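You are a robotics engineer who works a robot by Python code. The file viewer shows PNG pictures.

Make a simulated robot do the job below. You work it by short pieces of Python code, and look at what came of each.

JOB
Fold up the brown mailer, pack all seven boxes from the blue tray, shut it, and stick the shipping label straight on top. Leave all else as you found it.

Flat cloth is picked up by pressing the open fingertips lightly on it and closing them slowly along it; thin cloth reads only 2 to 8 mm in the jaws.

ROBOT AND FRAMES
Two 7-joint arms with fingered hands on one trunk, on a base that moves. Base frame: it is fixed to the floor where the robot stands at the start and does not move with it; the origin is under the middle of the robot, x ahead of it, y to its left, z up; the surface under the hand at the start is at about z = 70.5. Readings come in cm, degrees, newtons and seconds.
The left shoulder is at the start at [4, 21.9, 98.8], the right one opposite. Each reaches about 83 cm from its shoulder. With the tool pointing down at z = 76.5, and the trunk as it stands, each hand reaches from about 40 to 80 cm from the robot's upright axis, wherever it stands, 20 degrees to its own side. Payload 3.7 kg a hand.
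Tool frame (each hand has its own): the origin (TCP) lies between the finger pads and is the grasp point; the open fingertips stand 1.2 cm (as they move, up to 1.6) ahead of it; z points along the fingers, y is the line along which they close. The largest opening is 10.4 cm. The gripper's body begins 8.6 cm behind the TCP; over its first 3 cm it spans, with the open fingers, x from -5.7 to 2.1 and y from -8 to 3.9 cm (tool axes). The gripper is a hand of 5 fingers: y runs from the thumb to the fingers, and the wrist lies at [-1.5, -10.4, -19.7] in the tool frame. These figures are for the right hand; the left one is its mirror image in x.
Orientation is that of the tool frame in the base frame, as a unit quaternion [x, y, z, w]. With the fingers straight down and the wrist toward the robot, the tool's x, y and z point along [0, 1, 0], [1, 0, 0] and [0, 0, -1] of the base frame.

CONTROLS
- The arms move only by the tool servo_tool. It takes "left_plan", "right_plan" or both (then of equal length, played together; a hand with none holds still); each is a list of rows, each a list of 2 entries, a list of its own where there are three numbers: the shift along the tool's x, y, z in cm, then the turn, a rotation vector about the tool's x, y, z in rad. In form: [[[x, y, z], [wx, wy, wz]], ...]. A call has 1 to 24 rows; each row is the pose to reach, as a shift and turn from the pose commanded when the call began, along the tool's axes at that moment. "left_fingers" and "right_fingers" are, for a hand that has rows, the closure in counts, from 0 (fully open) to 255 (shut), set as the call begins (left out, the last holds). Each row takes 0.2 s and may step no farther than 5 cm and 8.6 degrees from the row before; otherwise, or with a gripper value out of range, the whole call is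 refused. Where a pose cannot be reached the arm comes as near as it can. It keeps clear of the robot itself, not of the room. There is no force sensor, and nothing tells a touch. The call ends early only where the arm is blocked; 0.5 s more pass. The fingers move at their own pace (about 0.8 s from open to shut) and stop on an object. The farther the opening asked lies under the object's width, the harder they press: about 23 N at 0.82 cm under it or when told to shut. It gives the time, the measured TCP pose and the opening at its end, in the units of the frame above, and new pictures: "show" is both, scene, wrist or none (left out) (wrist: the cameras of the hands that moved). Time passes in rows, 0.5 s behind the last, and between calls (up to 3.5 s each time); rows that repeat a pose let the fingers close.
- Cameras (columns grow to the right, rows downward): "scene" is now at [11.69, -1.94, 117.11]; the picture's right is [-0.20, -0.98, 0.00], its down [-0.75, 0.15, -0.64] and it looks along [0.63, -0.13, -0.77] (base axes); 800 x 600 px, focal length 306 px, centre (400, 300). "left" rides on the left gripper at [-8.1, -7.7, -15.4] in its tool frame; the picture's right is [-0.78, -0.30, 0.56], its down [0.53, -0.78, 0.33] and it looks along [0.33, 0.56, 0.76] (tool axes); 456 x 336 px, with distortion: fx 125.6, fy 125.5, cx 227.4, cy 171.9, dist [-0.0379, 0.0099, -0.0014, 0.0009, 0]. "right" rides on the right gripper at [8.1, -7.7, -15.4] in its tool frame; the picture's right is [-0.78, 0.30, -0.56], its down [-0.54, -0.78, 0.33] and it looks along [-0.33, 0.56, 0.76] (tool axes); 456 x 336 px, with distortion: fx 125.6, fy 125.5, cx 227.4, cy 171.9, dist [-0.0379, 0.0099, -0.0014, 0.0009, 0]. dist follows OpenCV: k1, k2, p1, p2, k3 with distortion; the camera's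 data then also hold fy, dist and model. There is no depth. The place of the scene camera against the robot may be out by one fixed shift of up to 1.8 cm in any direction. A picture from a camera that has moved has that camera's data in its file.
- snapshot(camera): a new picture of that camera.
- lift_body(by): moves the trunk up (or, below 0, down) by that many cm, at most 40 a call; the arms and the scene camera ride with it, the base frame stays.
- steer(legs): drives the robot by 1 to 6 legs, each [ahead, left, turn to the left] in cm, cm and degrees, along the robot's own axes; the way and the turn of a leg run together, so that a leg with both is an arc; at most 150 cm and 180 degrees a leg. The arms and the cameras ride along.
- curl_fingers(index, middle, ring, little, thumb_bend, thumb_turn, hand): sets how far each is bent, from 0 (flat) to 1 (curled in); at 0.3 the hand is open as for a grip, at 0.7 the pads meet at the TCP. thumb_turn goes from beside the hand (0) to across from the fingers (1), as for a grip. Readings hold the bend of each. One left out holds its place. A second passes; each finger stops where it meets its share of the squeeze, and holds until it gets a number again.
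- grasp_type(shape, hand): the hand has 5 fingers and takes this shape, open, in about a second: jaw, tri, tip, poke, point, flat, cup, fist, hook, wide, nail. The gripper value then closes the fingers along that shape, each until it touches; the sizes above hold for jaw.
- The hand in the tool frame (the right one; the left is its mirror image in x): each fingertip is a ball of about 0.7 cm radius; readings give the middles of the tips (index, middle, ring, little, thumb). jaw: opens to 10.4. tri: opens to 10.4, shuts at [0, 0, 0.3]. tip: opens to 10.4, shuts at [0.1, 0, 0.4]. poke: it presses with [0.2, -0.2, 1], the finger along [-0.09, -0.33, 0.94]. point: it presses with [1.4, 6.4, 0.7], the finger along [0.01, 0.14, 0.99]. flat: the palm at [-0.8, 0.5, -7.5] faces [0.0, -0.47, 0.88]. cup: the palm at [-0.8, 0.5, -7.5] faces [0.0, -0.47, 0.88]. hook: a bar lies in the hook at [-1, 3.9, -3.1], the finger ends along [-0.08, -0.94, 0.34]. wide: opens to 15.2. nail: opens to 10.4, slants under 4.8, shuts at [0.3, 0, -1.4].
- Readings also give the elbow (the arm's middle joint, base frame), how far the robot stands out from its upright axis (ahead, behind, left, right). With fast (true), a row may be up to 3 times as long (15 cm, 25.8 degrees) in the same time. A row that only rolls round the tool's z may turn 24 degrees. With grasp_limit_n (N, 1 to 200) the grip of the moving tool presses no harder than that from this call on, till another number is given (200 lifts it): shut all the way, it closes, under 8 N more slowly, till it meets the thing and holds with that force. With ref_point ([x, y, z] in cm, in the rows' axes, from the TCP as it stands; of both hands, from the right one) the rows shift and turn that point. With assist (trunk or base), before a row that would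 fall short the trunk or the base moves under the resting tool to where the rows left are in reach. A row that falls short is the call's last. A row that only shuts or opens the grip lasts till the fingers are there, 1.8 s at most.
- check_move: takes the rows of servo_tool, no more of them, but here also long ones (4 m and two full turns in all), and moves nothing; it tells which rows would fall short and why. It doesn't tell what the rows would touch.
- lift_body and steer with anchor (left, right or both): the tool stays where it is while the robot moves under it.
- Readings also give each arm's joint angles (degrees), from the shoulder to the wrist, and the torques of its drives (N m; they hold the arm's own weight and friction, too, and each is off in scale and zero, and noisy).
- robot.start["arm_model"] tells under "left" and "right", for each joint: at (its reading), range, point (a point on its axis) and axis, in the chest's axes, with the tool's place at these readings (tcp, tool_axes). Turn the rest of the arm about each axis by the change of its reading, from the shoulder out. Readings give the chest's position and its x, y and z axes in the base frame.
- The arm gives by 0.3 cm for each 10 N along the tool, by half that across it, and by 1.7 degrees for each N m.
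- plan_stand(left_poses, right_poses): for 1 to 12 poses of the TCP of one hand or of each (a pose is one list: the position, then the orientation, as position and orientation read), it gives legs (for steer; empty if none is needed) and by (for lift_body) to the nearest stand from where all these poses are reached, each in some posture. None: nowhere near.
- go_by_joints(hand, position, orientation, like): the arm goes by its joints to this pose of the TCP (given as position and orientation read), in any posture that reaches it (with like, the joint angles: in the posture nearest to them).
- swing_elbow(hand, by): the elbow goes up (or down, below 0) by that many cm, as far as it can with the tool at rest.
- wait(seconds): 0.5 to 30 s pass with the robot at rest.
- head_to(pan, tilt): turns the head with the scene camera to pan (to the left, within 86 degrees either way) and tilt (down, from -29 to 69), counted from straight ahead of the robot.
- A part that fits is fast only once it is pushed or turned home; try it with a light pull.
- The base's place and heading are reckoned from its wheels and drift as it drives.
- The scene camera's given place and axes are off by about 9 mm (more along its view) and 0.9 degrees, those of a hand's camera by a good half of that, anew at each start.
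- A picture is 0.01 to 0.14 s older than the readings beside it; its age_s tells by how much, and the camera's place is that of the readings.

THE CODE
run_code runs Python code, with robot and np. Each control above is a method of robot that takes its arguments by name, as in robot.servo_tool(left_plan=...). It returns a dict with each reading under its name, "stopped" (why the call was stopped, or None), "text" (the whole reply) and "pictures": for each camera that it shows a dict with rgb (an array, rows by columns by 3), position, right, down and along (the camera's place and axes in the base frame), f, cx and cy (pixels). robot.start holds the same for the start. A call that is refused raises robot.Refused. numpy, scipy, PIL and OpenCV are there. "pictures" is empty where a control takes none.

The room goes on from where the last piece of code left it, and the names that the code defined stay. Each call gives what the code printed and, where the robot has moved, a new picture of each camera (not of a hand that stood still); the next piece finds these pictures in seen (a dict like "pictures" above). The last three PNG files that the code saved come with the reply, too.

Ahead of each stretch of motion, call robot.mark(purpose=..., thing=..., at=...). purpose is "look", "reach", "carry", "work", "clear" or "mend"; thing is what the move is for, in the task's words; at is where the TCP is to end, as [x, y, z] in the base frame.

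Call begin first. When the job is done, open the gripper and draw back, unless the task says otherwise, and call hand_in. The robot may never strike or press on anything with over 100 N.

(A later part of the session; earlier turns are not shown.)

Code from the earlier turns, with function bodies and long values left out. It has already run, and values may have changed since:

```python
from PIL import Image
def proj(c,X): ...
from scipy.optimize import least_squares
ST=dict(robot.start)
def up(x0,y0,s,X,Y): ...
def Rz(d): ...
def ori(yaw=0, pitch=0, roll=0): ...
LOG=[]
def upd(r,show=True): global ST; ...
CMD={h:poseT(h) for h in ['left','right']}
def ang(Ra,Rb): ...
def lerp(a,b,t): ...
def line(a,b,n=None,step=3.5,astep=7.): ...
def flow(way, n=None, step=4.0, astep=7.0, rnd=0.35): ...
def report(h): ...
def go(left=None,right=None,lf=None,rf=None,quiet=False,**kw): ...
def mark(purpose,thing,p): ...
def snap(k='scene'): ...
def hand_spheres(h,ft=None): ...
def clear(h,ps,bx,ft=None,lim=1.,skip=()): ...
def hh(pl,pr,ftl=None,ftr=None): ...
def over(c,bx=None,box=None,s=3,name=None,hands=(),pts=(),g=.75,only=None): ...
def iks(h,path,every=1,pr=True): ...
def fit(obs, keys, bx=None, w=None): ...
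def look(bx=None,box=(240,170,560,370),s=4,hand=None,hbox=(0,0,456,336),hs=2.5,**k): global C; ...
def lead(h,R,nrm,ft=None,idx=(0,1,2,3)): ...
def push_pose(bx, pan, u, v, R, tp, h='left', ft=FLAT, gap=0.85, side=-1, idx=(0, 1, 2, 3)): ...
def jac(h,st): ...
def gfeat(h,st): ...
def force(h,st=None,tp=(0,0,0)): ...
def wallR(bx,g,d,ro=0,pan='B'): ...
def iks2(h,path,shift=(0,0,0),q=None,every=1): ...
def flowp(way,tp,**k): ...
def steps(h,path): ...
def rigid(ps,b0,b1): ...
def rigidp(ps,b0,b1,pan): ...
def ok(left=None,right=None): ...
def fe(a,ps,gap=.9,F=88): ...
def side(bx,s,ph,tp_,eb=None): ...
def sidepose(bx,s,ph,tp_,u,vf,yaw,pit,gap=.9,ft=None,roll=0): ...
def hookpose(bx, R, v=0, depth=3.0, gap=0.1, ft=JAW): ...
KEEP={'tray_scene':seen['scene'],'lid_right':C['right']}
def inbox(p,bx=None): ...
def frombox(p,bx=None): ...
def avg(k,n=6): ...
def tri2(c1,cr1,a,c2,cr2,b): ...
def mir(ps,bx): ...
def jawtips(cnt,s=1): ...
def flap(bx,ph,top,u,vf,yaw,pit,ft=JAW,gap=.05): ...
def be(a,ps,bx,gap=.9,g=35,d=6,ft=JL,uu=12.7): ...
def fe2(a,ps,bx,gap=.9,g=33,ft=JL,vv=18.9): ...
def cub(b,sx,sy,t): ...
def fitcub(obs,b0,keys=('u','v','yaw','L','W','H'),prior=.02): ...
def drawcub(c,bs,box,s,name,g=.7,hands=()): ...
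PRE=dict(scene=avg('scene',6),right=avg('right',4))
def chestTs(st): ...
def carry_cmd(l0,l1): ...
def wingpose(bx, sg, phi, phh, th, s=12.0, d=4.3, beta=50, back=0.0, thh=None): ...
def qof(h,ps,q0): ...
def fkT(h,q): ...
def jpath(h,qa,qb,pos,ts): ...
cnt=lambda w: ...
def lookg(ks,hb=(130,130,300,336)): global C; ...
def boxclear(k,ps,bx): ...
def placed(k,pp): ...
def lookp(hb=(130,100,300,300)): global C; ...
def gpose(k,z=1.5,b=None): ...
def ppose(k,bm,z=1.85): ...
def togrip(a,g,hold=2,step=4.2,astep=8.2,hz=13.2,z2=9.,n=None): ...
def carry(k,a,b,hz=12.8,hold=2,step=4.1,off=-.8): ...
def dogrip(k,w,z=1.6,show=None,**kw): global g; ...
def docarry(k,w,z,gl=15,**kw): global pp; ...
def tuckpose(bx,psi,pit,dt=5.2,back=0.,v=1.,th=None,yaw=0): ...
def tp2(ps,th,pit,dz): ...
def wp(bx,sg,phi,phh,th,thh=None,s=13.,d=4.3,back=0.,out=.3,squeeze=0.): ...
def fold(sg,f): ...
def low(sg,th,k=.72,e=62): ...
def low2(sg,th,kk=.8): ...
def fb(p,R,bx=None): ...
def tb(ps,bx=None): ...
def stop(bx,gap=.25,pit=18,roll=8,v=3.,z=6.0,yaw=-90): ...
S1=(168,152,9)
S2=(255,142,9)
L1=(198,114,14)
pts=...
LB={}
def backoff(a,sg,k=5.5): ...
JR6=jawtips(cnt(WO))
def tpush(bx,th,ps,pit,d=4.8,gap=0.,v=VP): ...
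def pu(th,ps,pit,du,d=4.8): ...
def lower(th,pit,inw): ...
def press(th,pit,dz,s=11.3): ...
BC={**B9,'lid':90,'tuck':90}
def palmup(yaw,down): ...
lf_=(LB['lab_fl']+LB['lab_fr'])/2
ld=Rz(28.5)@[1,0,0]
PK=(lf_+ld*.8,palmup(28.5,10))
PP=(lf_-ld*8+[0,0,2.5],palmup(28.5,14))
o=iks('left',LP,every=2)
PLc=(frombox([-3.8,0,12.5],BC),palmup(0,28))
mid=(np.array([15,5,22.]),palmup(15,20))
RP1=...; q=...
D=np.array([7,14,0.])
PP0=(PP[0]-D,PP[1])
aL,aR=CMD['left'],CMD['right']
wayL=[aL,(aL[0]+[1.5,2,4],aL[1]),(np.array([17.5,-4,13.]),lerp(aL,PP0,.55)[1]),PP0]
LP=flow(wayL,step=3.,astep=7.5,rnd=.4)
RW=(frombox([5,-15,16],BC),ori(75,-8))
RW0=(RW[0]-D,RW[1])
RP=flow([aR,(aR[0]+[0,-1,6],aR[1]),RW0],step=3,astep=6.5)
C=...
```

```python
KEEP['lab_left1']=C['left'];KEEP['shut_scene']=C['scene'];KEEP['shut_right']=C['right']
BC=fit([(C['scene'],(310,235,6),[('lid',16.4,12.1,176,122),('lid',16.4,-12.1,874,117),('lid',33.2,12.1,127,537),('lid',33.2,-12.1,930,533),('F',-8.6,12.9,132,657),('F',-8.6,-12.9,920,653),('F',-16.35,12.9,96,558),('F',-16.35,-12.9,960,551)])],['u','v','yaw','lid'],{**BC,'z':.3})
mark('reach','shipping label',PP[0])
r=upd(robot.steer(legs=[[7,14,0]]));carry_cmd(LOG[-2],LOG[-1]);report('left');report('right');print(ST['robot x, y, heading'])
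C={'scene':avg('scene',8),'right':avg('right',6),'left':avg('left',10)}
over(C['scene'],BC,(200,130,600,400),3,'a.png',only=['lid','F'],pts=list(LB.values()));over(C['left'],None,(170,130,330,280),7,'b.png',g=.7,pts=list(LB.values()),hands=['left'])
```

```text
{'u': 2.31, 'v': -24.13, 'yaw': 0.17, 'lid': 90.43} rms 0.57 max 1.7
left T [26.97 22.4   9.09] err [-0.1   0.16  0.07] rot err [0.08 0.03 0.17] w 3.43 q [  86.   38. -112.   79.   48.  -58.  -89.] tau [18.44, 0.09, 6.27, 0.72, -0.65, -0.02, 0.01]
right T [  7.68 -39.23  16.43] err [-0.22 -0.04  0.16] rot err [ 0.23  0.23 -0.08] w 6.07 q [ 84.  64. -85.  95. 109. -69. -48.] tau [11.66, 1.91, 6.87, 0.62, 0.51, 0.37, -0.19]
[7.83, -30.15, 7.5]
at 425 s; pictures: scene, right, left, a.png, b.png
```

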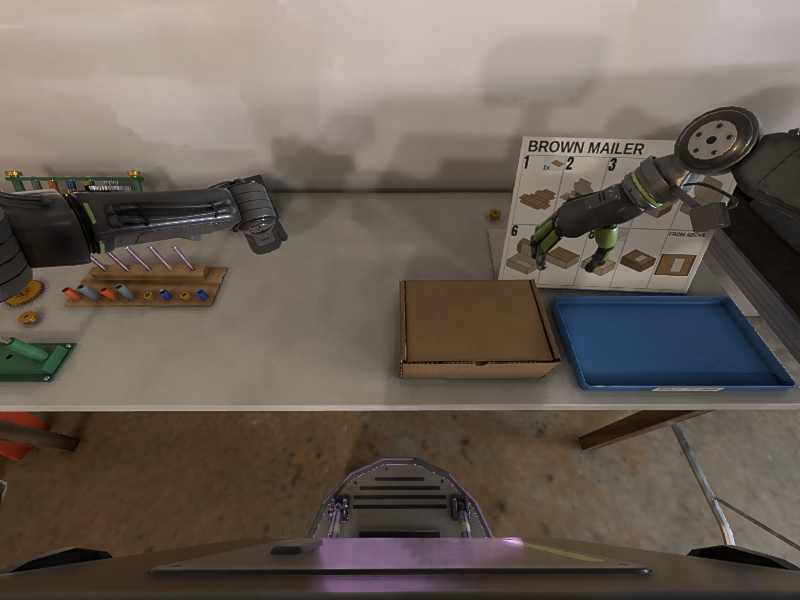

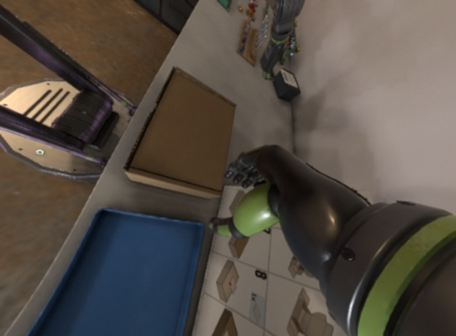

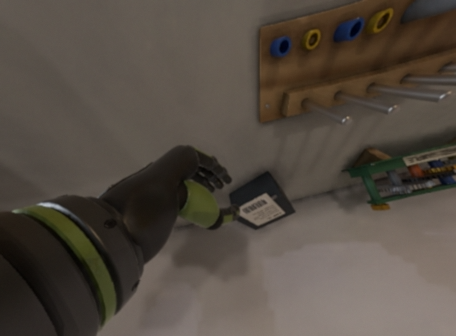

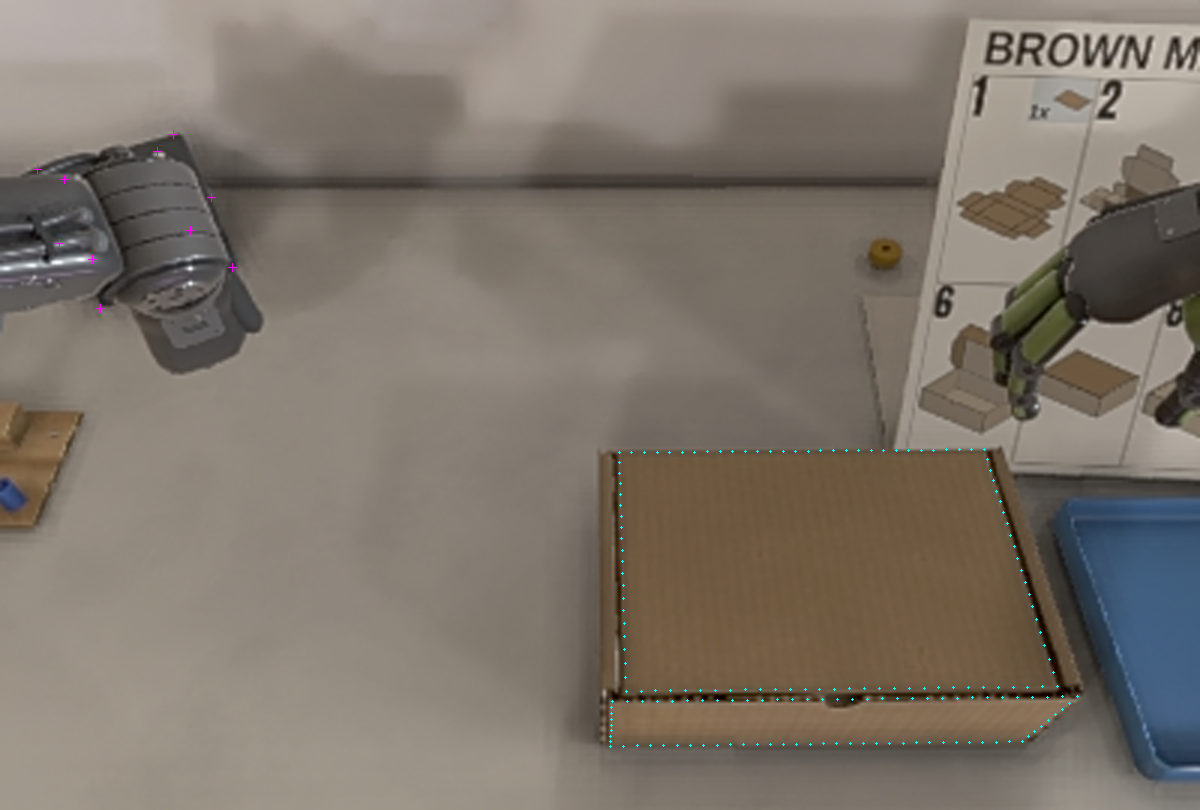

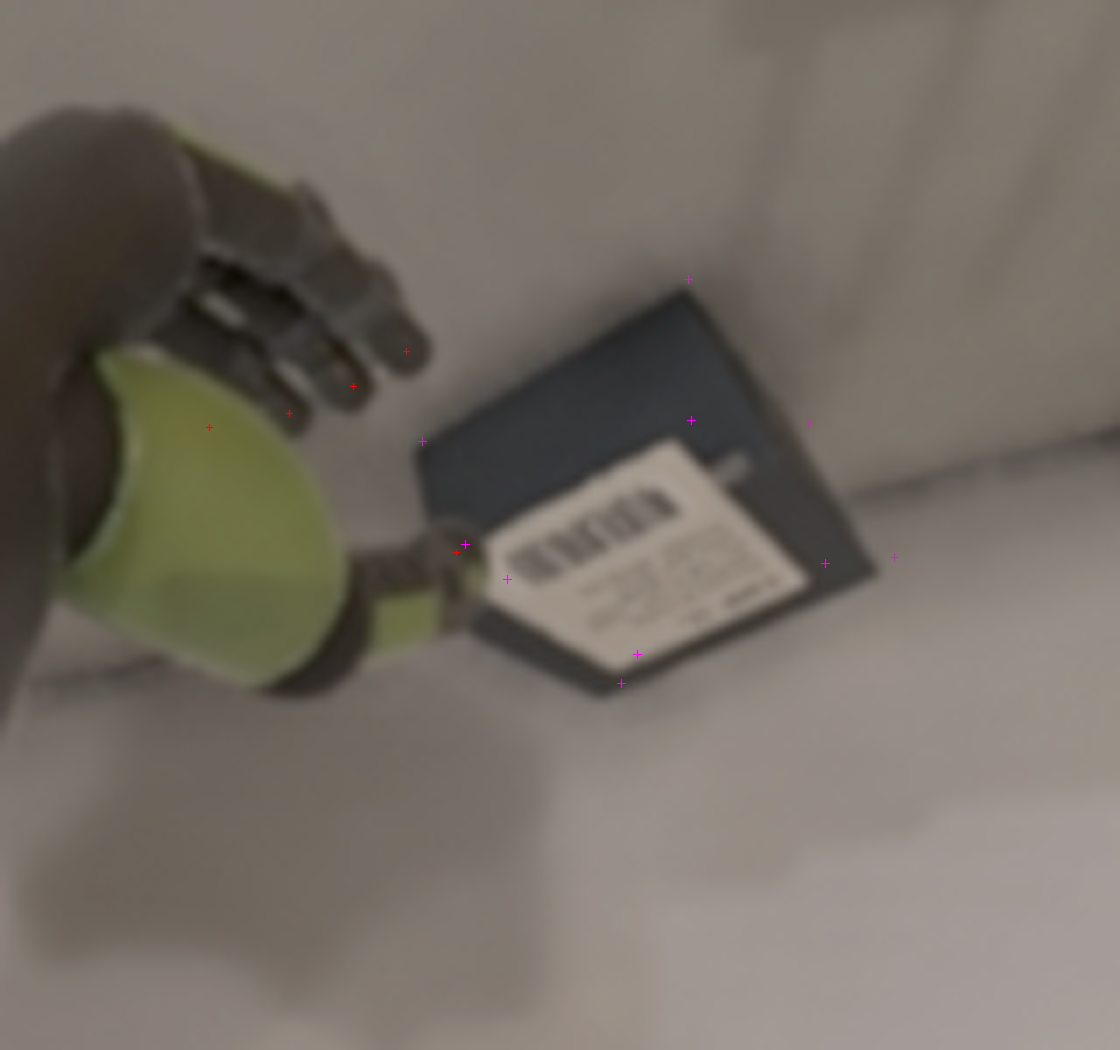

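```python
cl=C['left'];KEEP['lab_left2']=cl
V={'now':(cl,(170,130,7),dict(lab_fl=(673,437),lab_bl=(811,582),lab_br=(617,673),top_bl=(882,573),top_br=(604,699),bot_fl=(685,287),bot_fr=(414,455))),
'l1':(KEEP['lab_left1'],(100,60,3.5),dict(lab_fl=(787,478),lab_fr=(674,527),lab_bl=(806,535),lab_br=(712,575),top_bl=(830,534),top_br=(697,587),bot_fl=(754,413),bot_fr=(621,481))),
's1':(KEEP['lab_scene'],S1,{n:P[0] for n,P in pts.items() if n not in('top_fr','top_fl')}),
's2':(PRE['scene'],S2,{n:P[1] for n,P in pts.items() if P[1] and n not in('top_fr','top_fl')}),
'l0':(KEEP['lab_left0'],L1,{n:P[2] for n,P in pts.items() if P[2]})}
def dm(x):
    u,v,yw,W,Ld,H,lw,ll,ov,z0=x[:10];R=Rz(yw);f=lambda a,b,z:np.array([u,v,z])+R@[a,b,0]
    return dict(bot_fl=f(0,W/2,z0),bot_fr=f(0,-W/2,z0),top_fl=f(0,W/2,H),top_fr=f(0,-W/2,H),top_bl=f(Ld,W/2,H),top_br=f(Ld,-W/2,H),lab_fl=f(-ov,lw/2,H+.05),lab_fr=f(-ov,-lw/2,H+.05),lab_bl=f(ll-ov,lw/2,H+.05),lab_br=f(ll-ov,-lw/2,H+.05))
def res(x):
    M=dm(x);r=[]
    for i,(n,(c,cr,P)) in enumerate(V.items()):
        sh=np.zeros(3) if n=='now' else x[10+3*(i-1):13+3*(i-1)]
        for k_,p in P.items(): r+=list(proj(c,M[k_]+sh)[0]-up(*cr,*p))
    return np.r_[r,x[10:]*.8,(x[9]+.15)*2]
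s=least_squares(res,np.r_[36,27.4,29,11.6,12,6.6,7.8,11.4,2.3,-.15,np.zeros(12)],loss='soft_l1');XD=s.x;print(XD.round(2),np.sqrt(np.mean(s.fun**2)))
M=dm(XD);print({k_:v.round(2) for k_,v in M.items()})
over(cl,None,(170,130,330,280),7,'b.png',g=.55,pts=list(M.values()))
Image.fromarray(np.hstack([over(KEEP['lab_scene'],None,(168,152,242,222),8,g=.5,pts=[v+XD[13:16] for v in M.values()]),over(KEEP['lab_left1'],None,(268,165,348,235),8,g=.5,pts=[v+XD[10:13] for v in M.values()])])).save('a.png')
over(C['right'],None,(255,45,320,110),14,'c.png',g=.5,pts=list(M.values()))
```

```text
[36.52 27.16 27.56 11.73 10.66  7.37  7.86 11.98  3.59  0.18  0.01  0.42 -0.18 -0.02  0.11 -0.24 -0.41  0.73 -0.27 -0.24  0.32 -0.36] 0.29342982027557196
{'bot_fl': array([33.8 , 32.36,  0.18]), 'bot_fr': array([39.23, 21.96,  0.18]), 'top_fl': array([33.8 , 32.36,  7.37]), 'top_fr': array([39.23, 21.96,  7.37]), 'top_bl': array([43.26, 37.29,  7.37]), 'top_br': array([48.68, 26.89,  7.37]), 'lab_fl': array([31.52, 28.98,  7.42]), 'lab_fr': array([35.15, 22.01,  7.42]), 'lab_bl': array([42.14, 34.52,  7.42]), 'lab_br': array([45.77, 27.55,  7.42])}
at 425 s; pictures: b.png, a.png, c.png
```

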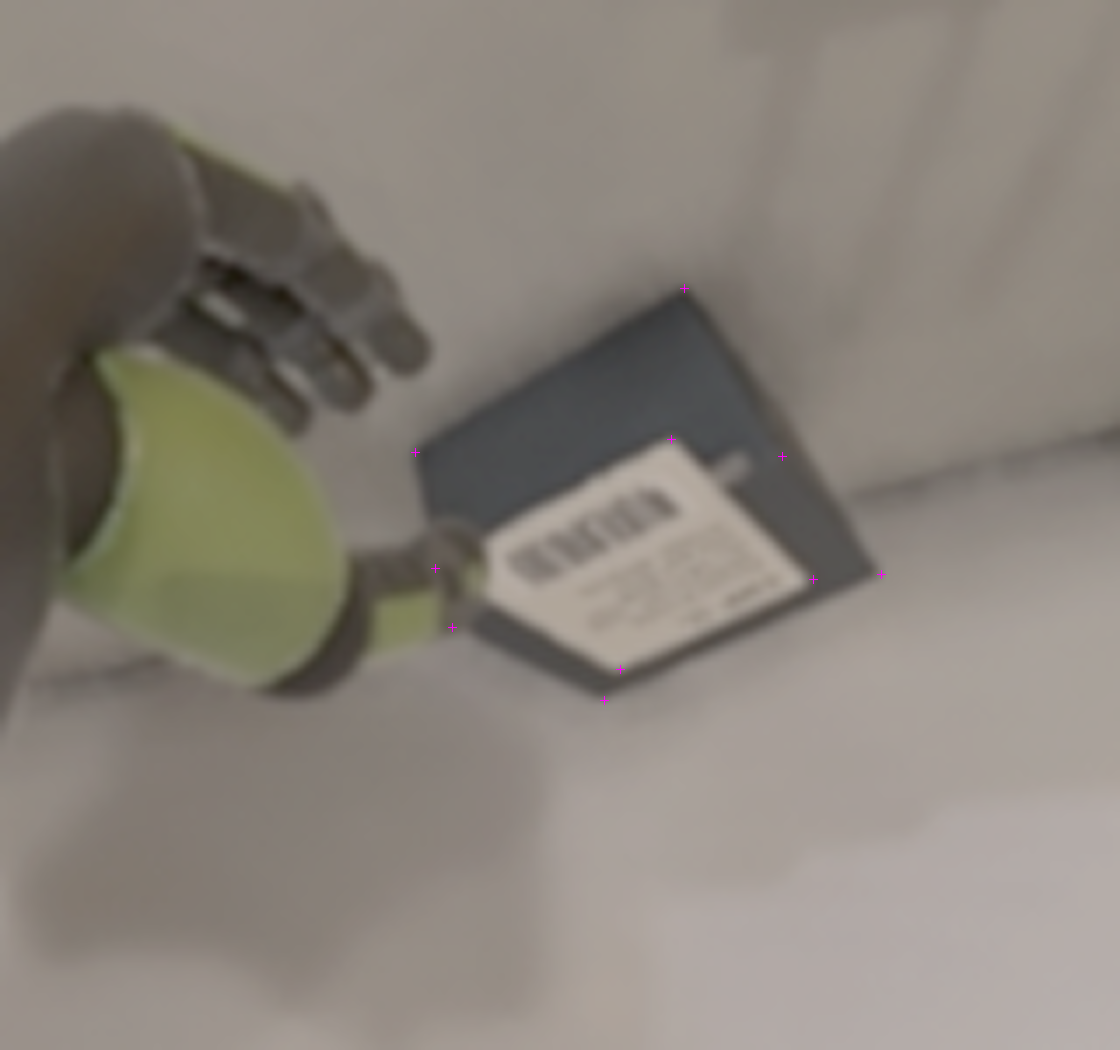

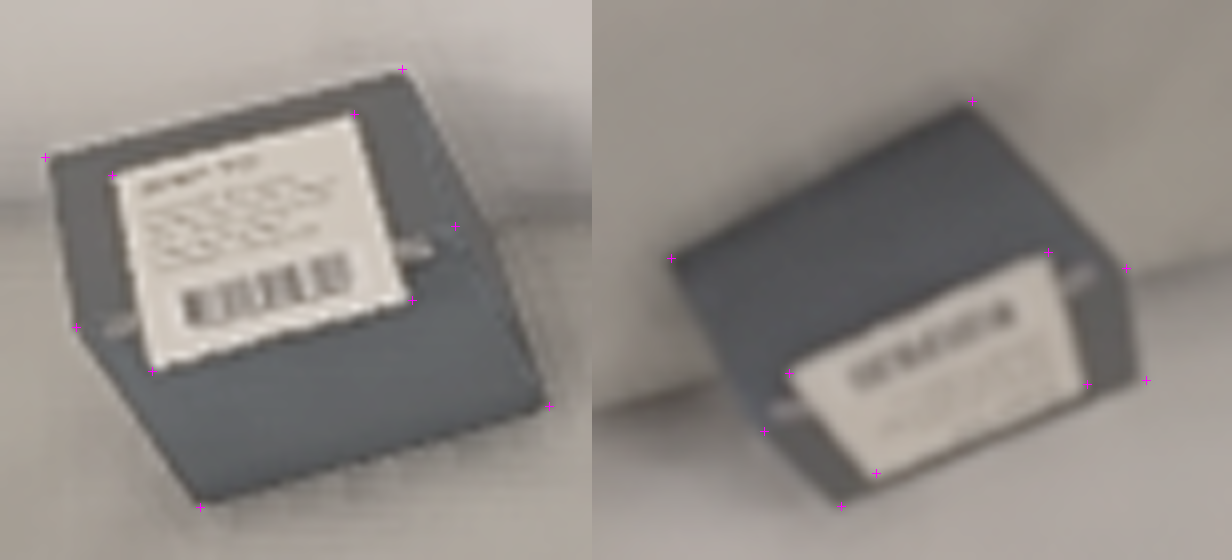

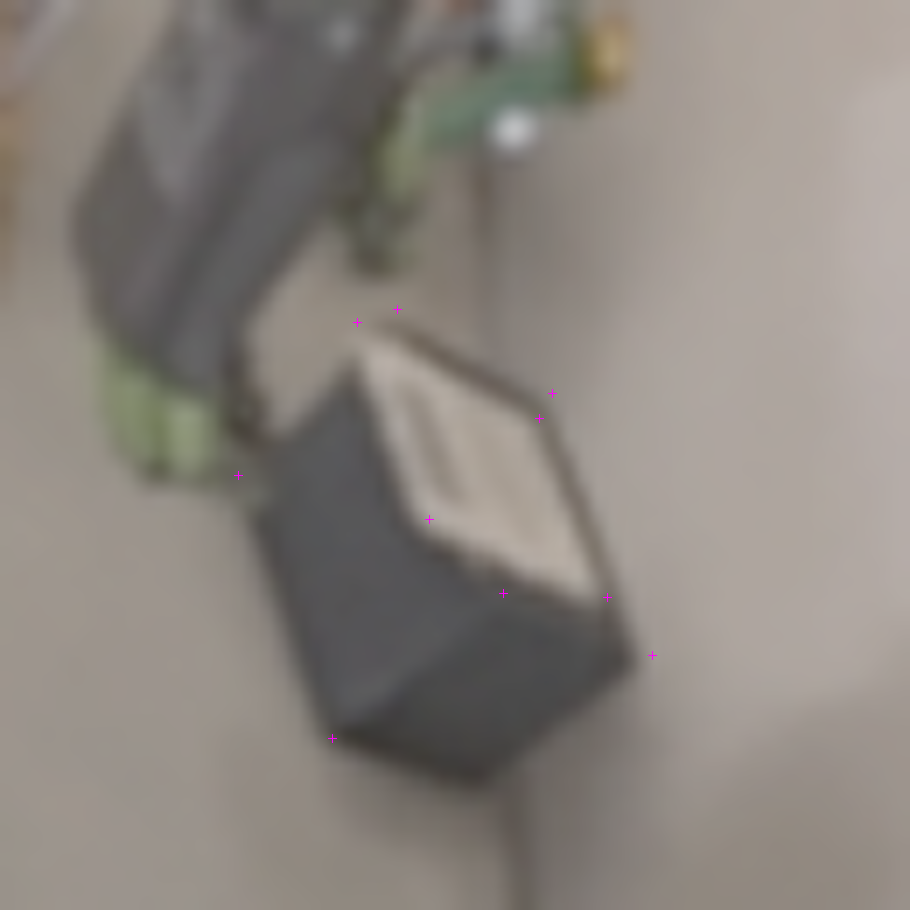

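```python
LY=27.6;ld=Rz(LY)@[1,0,0];lf_=(M['lab_fl']+M['lab_fr'])/2;lf_[2]=7.15
PK=(lf_+ld*1.2,palmup(LY,7))
LP=flow([CMD['left'],(PK[0]-ld*3.5+[0,0,.1],PK[1]),PK],n=6)
ns,X,r=hand_spheres('left',np.array(ST['left_fingertips']));print('lowest',((X@PK[1].T+PK[0])[:,2]-r).min(),steps('left',LP))
if ok(LP):
    mark('reach','shipping label',PK[0])
    go(LP)
    C={'scene':avg('scene',4),'right':avg('right',8),'left':avg('left',10)}
    over(C['left'],None,(170,130,320,280),7,'a.png',g=.6,pts=list(M.values()),hands=['left']);over(C['right'],None,(255,45,320,110),14,'b.png',g=.5,hands=['left'])
```

```text
lowest 1.7637151227022376 (np.float64(1.71), np.float64(2.37), 6)
left T [34.32 26.08  7.24] err [-0.08  0.03  0.09] rot err [ 0.09 -0.12  0.33] w 3.43 q [  79.   29. -111.   52.   46.  -44.  -96.] tau [19.73, 0.23, 5.12, 0.57, -0.66, 0.06, 0.07]
at 427 s; pictures: scene, left, a.png, b.png
```

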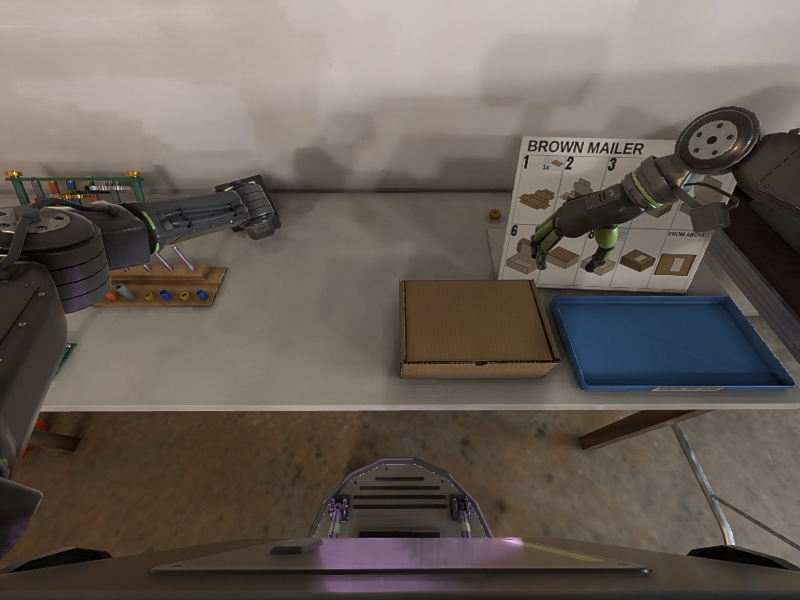

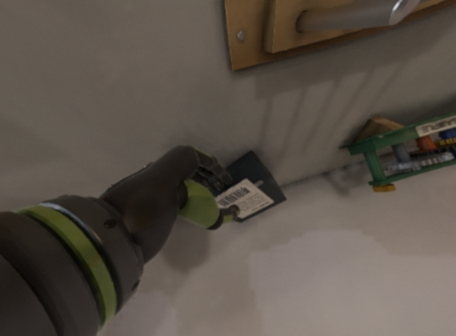

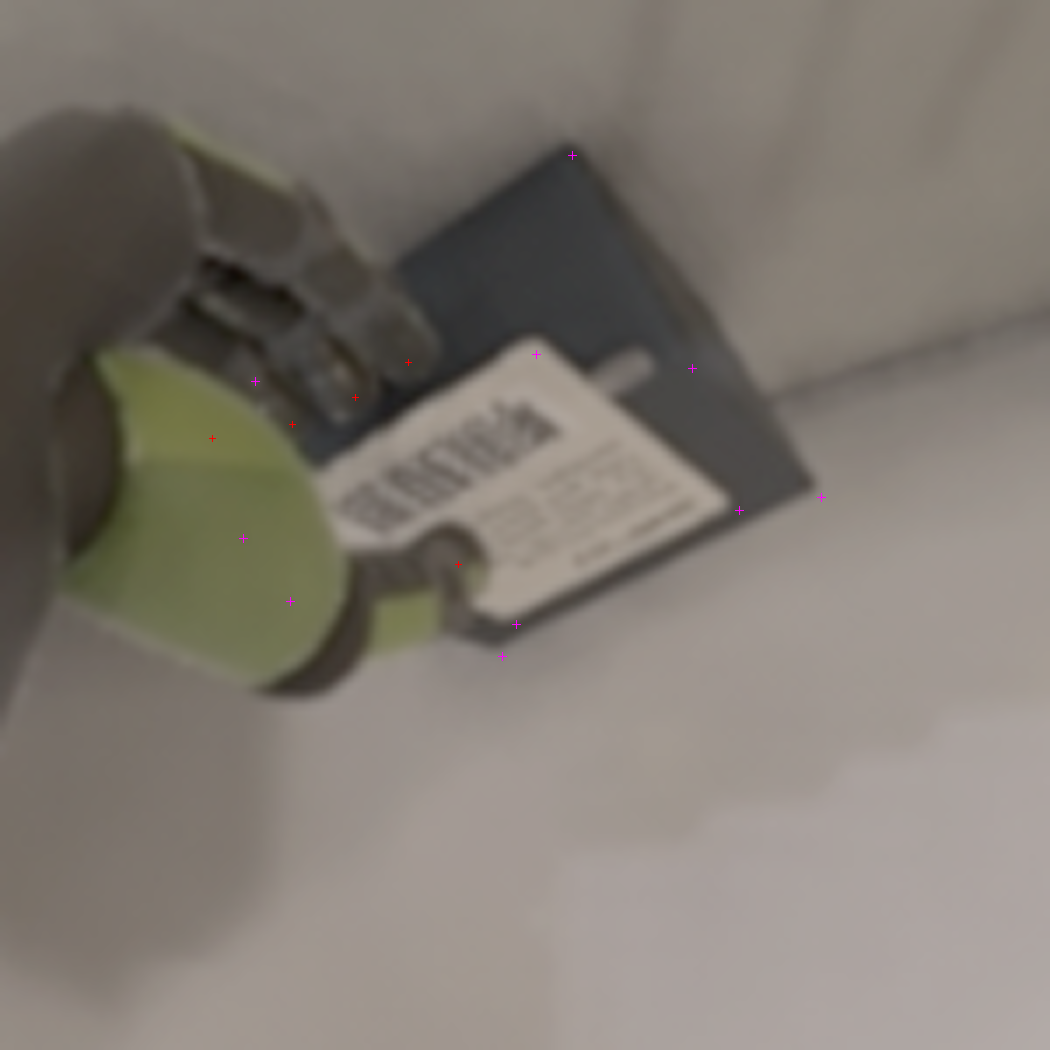

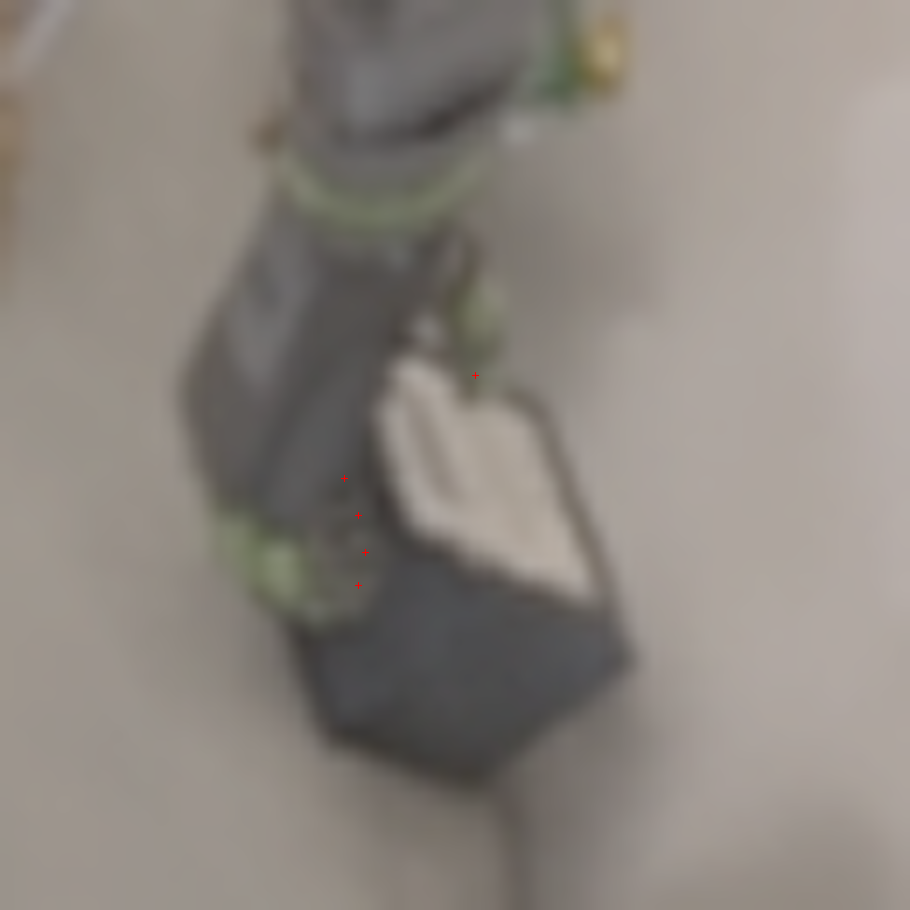

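```python
a=CMD['left'];a2=(a[0]+[0,0,-.2],a[1])
LP=[a2,a2,a2,a2]+[(a[0]-ld*x+[0,0,z],a[1]) for x,z in[(.2,.3),(.6,.9),(1.0,1.5),(1.4,2.0)]]
mark('carry','shipping label',frombox([-4,0,13],BC))
go(LP,lf=255,grasp_limit_n=200);print(ST['left_fingertips'])
C={'scene':avg('scene',4),'right':avg('right',8),'left':avg('left',10)}
over(C['left'],None,(170,130,320,280),7,'a.png',g=.6,pts=list(M.values()),hands=['left']);over(C['right'],None,(255,45,320,110),14,'b.png',g=.5,hands=['left'])
```

```text
left T [32.98 25.46  9.25] err [-0.18  0.06  0.1 ] rot err [ 0.09 -0.12  0.33] w 0.0 q [  82.   32. -111.   60.   44.  -49.  -93.] tau [19.57, 0.71, 5.7, 0.49, -0.52, 0.0, -0.05]
[[-0.7, 0.32, 0.38], [1.02, 0.49, 0.41], [2.79, -0.03, 0.0], [4.19, 0.17, -1.19], [0.01, -0.62, 0.21]]
at 429 s; pictures: scene, left, a.png, b.png
```

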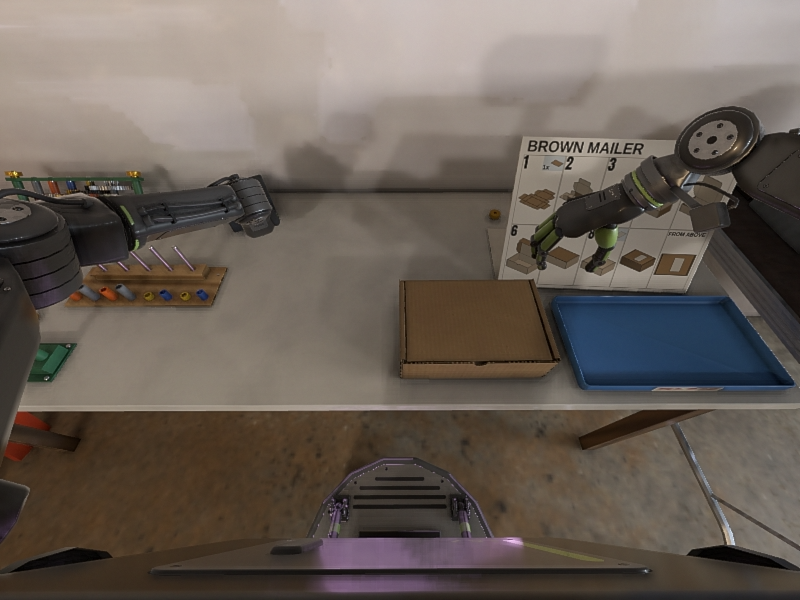

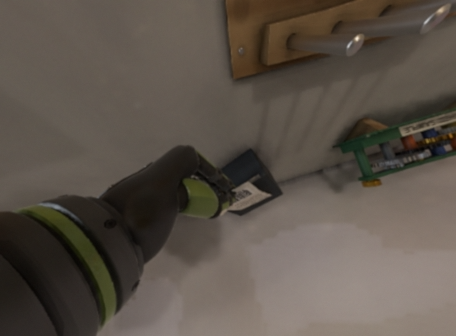

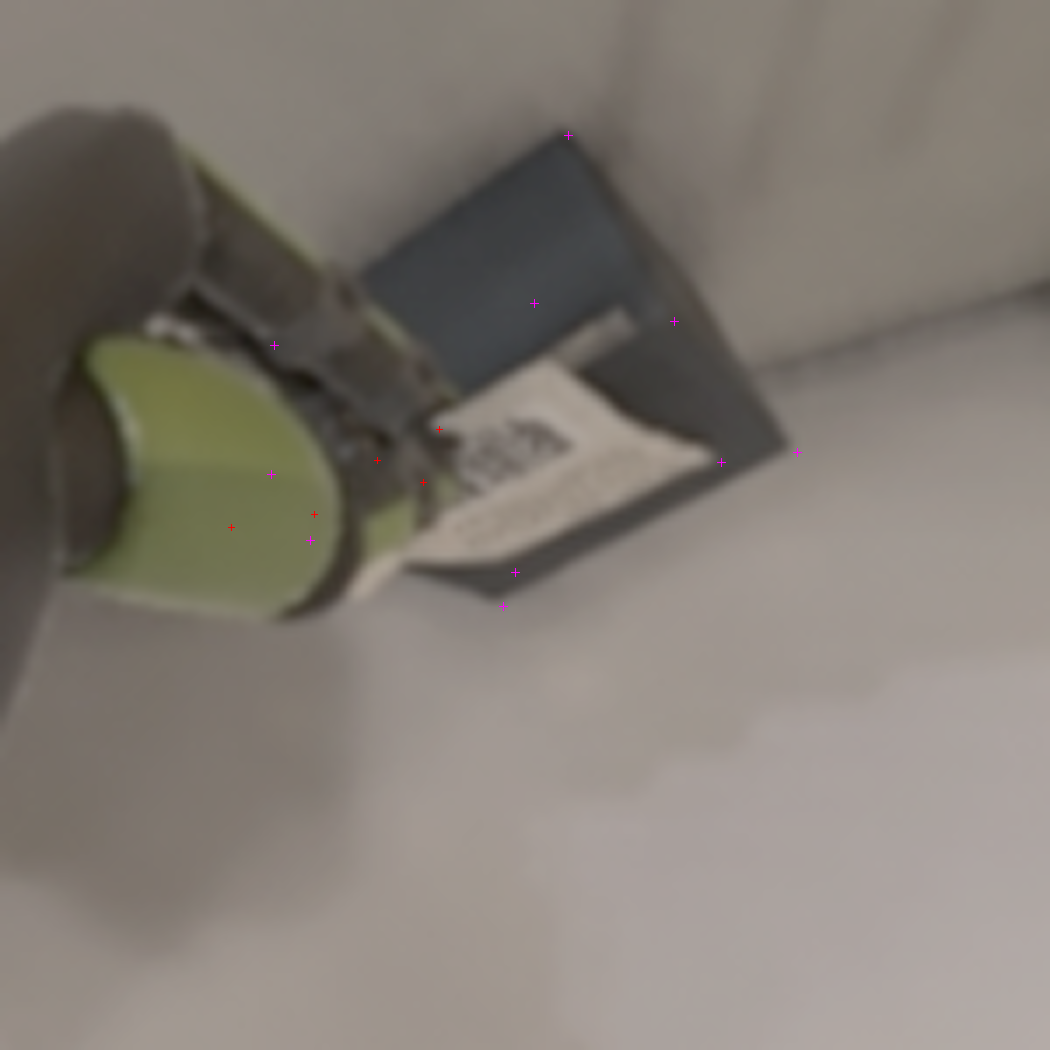

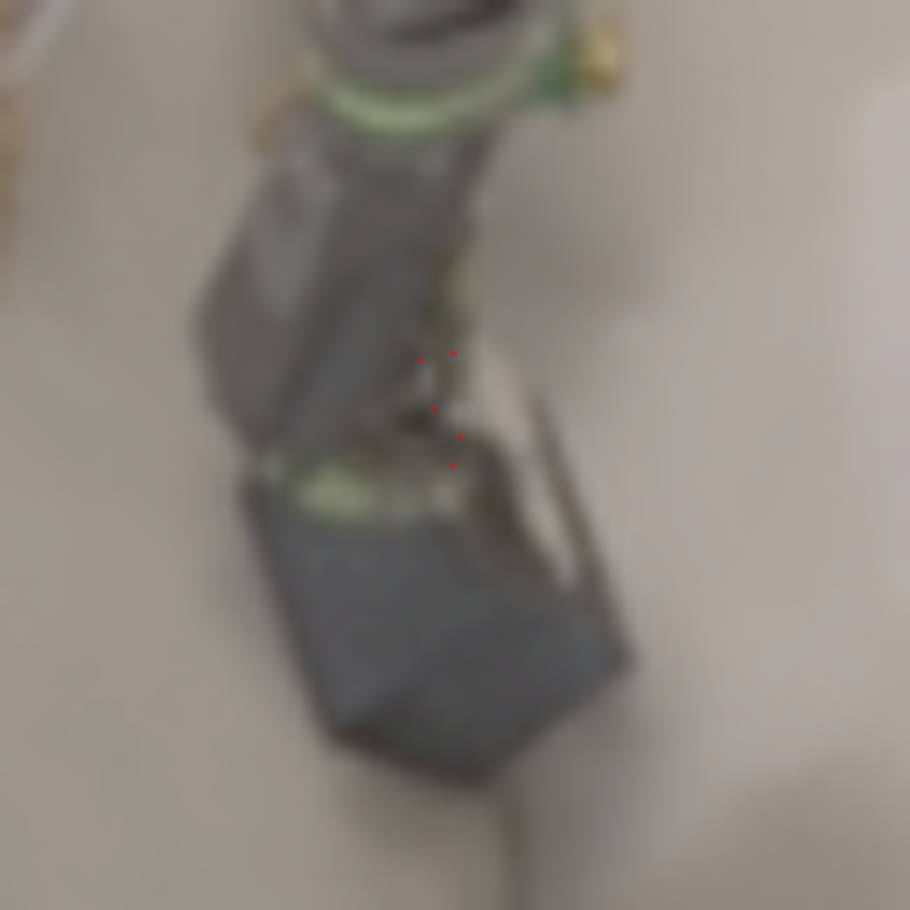

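```python
a=CMD['left']
HV=(frombox([-4.3,0,19.2],BC),palmup(BC['yaw'],20))
way=[a,(a[0]-ld*1.5+[0,0,6],a[1]),(np.array([18,6,20.]),palmup(15,13)),(HV[0]+[1,8,1],palmup(3,19)),HV]
LP=flow(way,step=3.6,astep=6,rnd=.4)
print(steps('left',LP),min(hh(p,CMD['right'],jawtips(255,-1),JR6)[0] for p in LP))
if ok(LP):
    mark('carry','shipping label',HV[0])
    go(LP);print(ST['left_fingertips'])
    C={'scene':avg('scene',6),'right':avg('right',8),'left':avg('left',10)}
    over(C['left'],None,(150,110,330,290),6,'a.png',g=.6,hands=['left']);over(C['right'],None,(120,0,300,180),6,'b.png',g=.6,hands=['left']);over(C['scene'],None,(390,250,590,400),5.5,'c.png',hands=['left'])
```

```text
(np.float64(3.47), np.float64(2.04), 20) 11.3
left T [ -2.02 -24.    19.74] err [-0.03  0.15  0.24] rot err [ 0.22 -0.23 -0.11] w 0.0 q [  92.  -15.  -96.  104.   61. -100.  -61.] tau [12.61, 0.17, 6.74, 1.29, -0.57, -0.25, 0.04]
[[-0.6, 0.32, 0.44], [1.27, 0.42, 0.25], [2.79, -0.03, 0.0], [4.19, 0.17, -1.19], [0.07, -0.57, 0.19]]
at 434 s; pictures: scene, left, a.png, b.png, c.png
```

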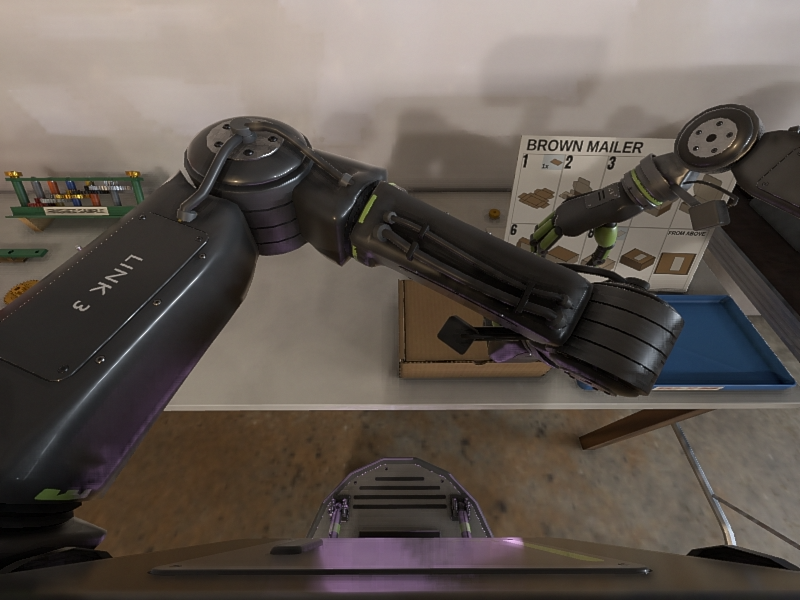

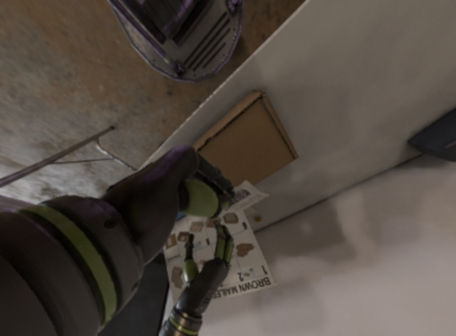

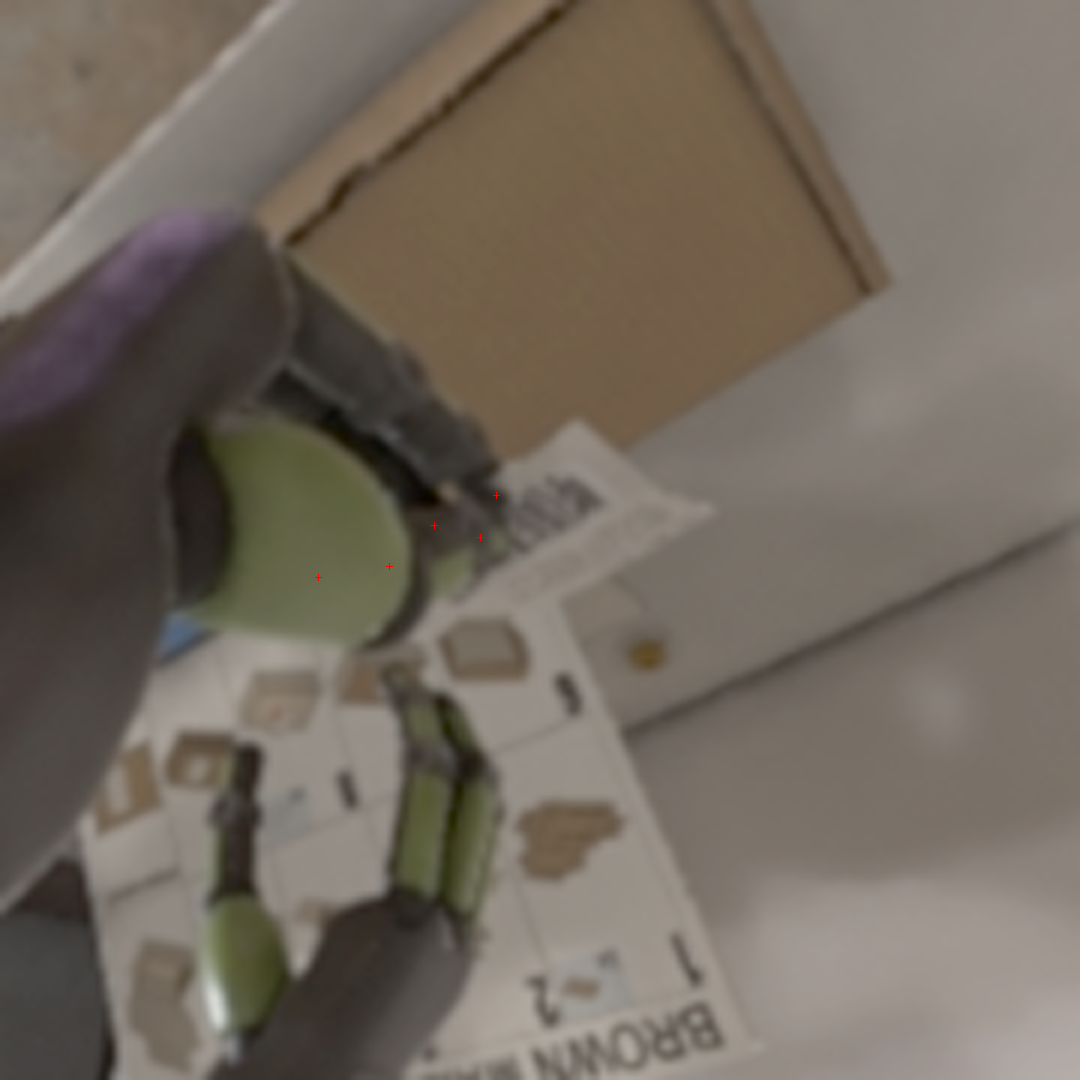

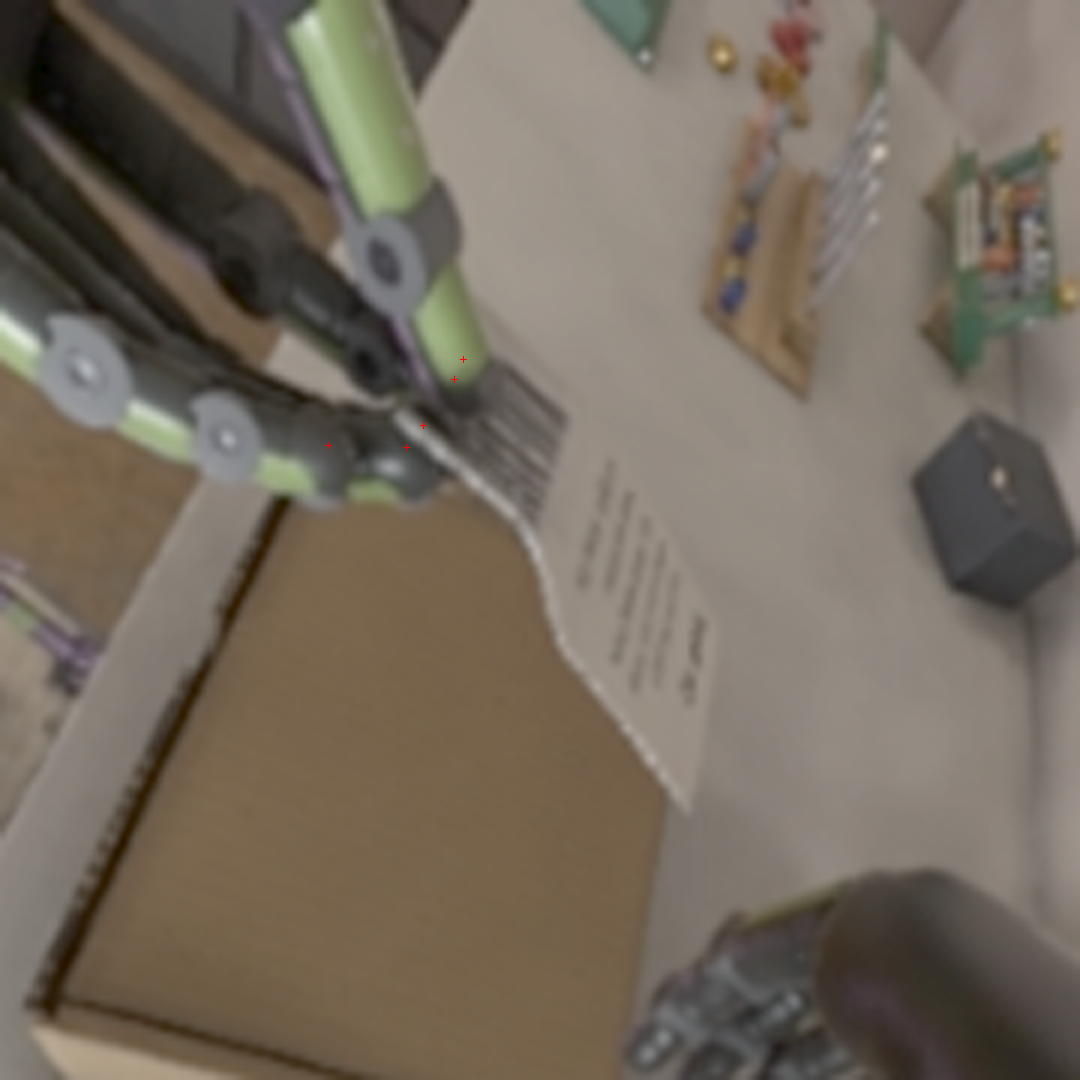

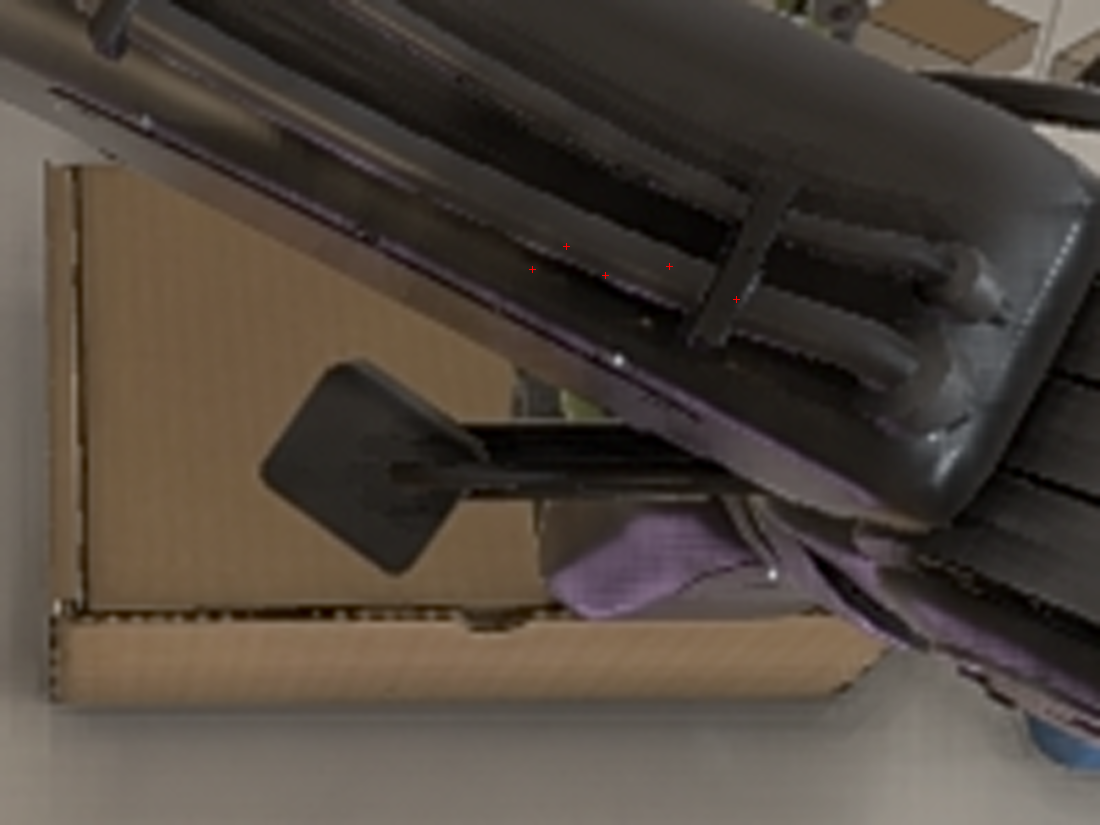

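```python
import inspect
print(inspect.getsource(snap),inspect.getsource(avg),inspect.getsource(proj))
for k in ['left','right','scene']:
    C[k]=avg(k,6)
over(C['left'],BC,None,2,'l.png',hands=('left',),only=('lid',))
over(C['right'],BC,None,2,'r.png',hands=('left','right'),only=('lid',))
over(C['scene'],BC,None,1,'s.png',hands=('left','right'),only=('lid',))
report('left');report('right')
```

```text
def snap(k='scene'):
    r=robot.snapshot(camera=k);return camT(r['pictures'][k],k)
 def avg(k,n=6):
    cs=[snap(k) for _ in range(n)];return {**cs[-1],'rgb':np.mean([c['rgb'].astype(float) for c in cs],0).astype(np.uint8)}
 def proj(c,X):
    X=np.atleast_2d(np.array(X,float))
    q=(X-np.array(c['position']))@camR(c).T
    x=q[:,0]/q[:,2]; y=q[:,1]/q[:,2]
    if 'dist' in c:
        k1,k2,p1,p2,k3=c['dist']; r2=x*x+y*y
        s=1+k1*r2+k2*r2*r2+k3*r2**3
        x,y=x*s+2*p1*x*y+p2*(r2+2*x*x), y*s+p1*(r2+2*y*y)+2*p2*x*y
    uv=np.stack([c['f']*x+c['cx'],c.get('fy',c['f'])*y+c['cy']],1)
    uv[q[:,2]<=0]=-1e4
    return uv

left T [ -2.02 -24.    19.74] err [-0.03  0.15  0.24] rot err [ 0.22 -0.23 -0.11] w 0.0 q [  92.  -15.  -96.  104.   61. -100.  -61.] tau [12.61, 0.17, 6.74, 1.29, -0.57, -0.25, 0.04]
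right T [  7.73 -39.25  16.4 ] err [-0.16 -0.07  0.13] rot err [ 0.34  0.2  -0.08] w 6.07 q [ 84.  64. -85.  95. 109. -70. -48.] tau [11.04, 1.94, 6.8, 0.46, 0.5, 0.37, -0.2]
at 434 s; pictures: l.png, r.png, s.png
```

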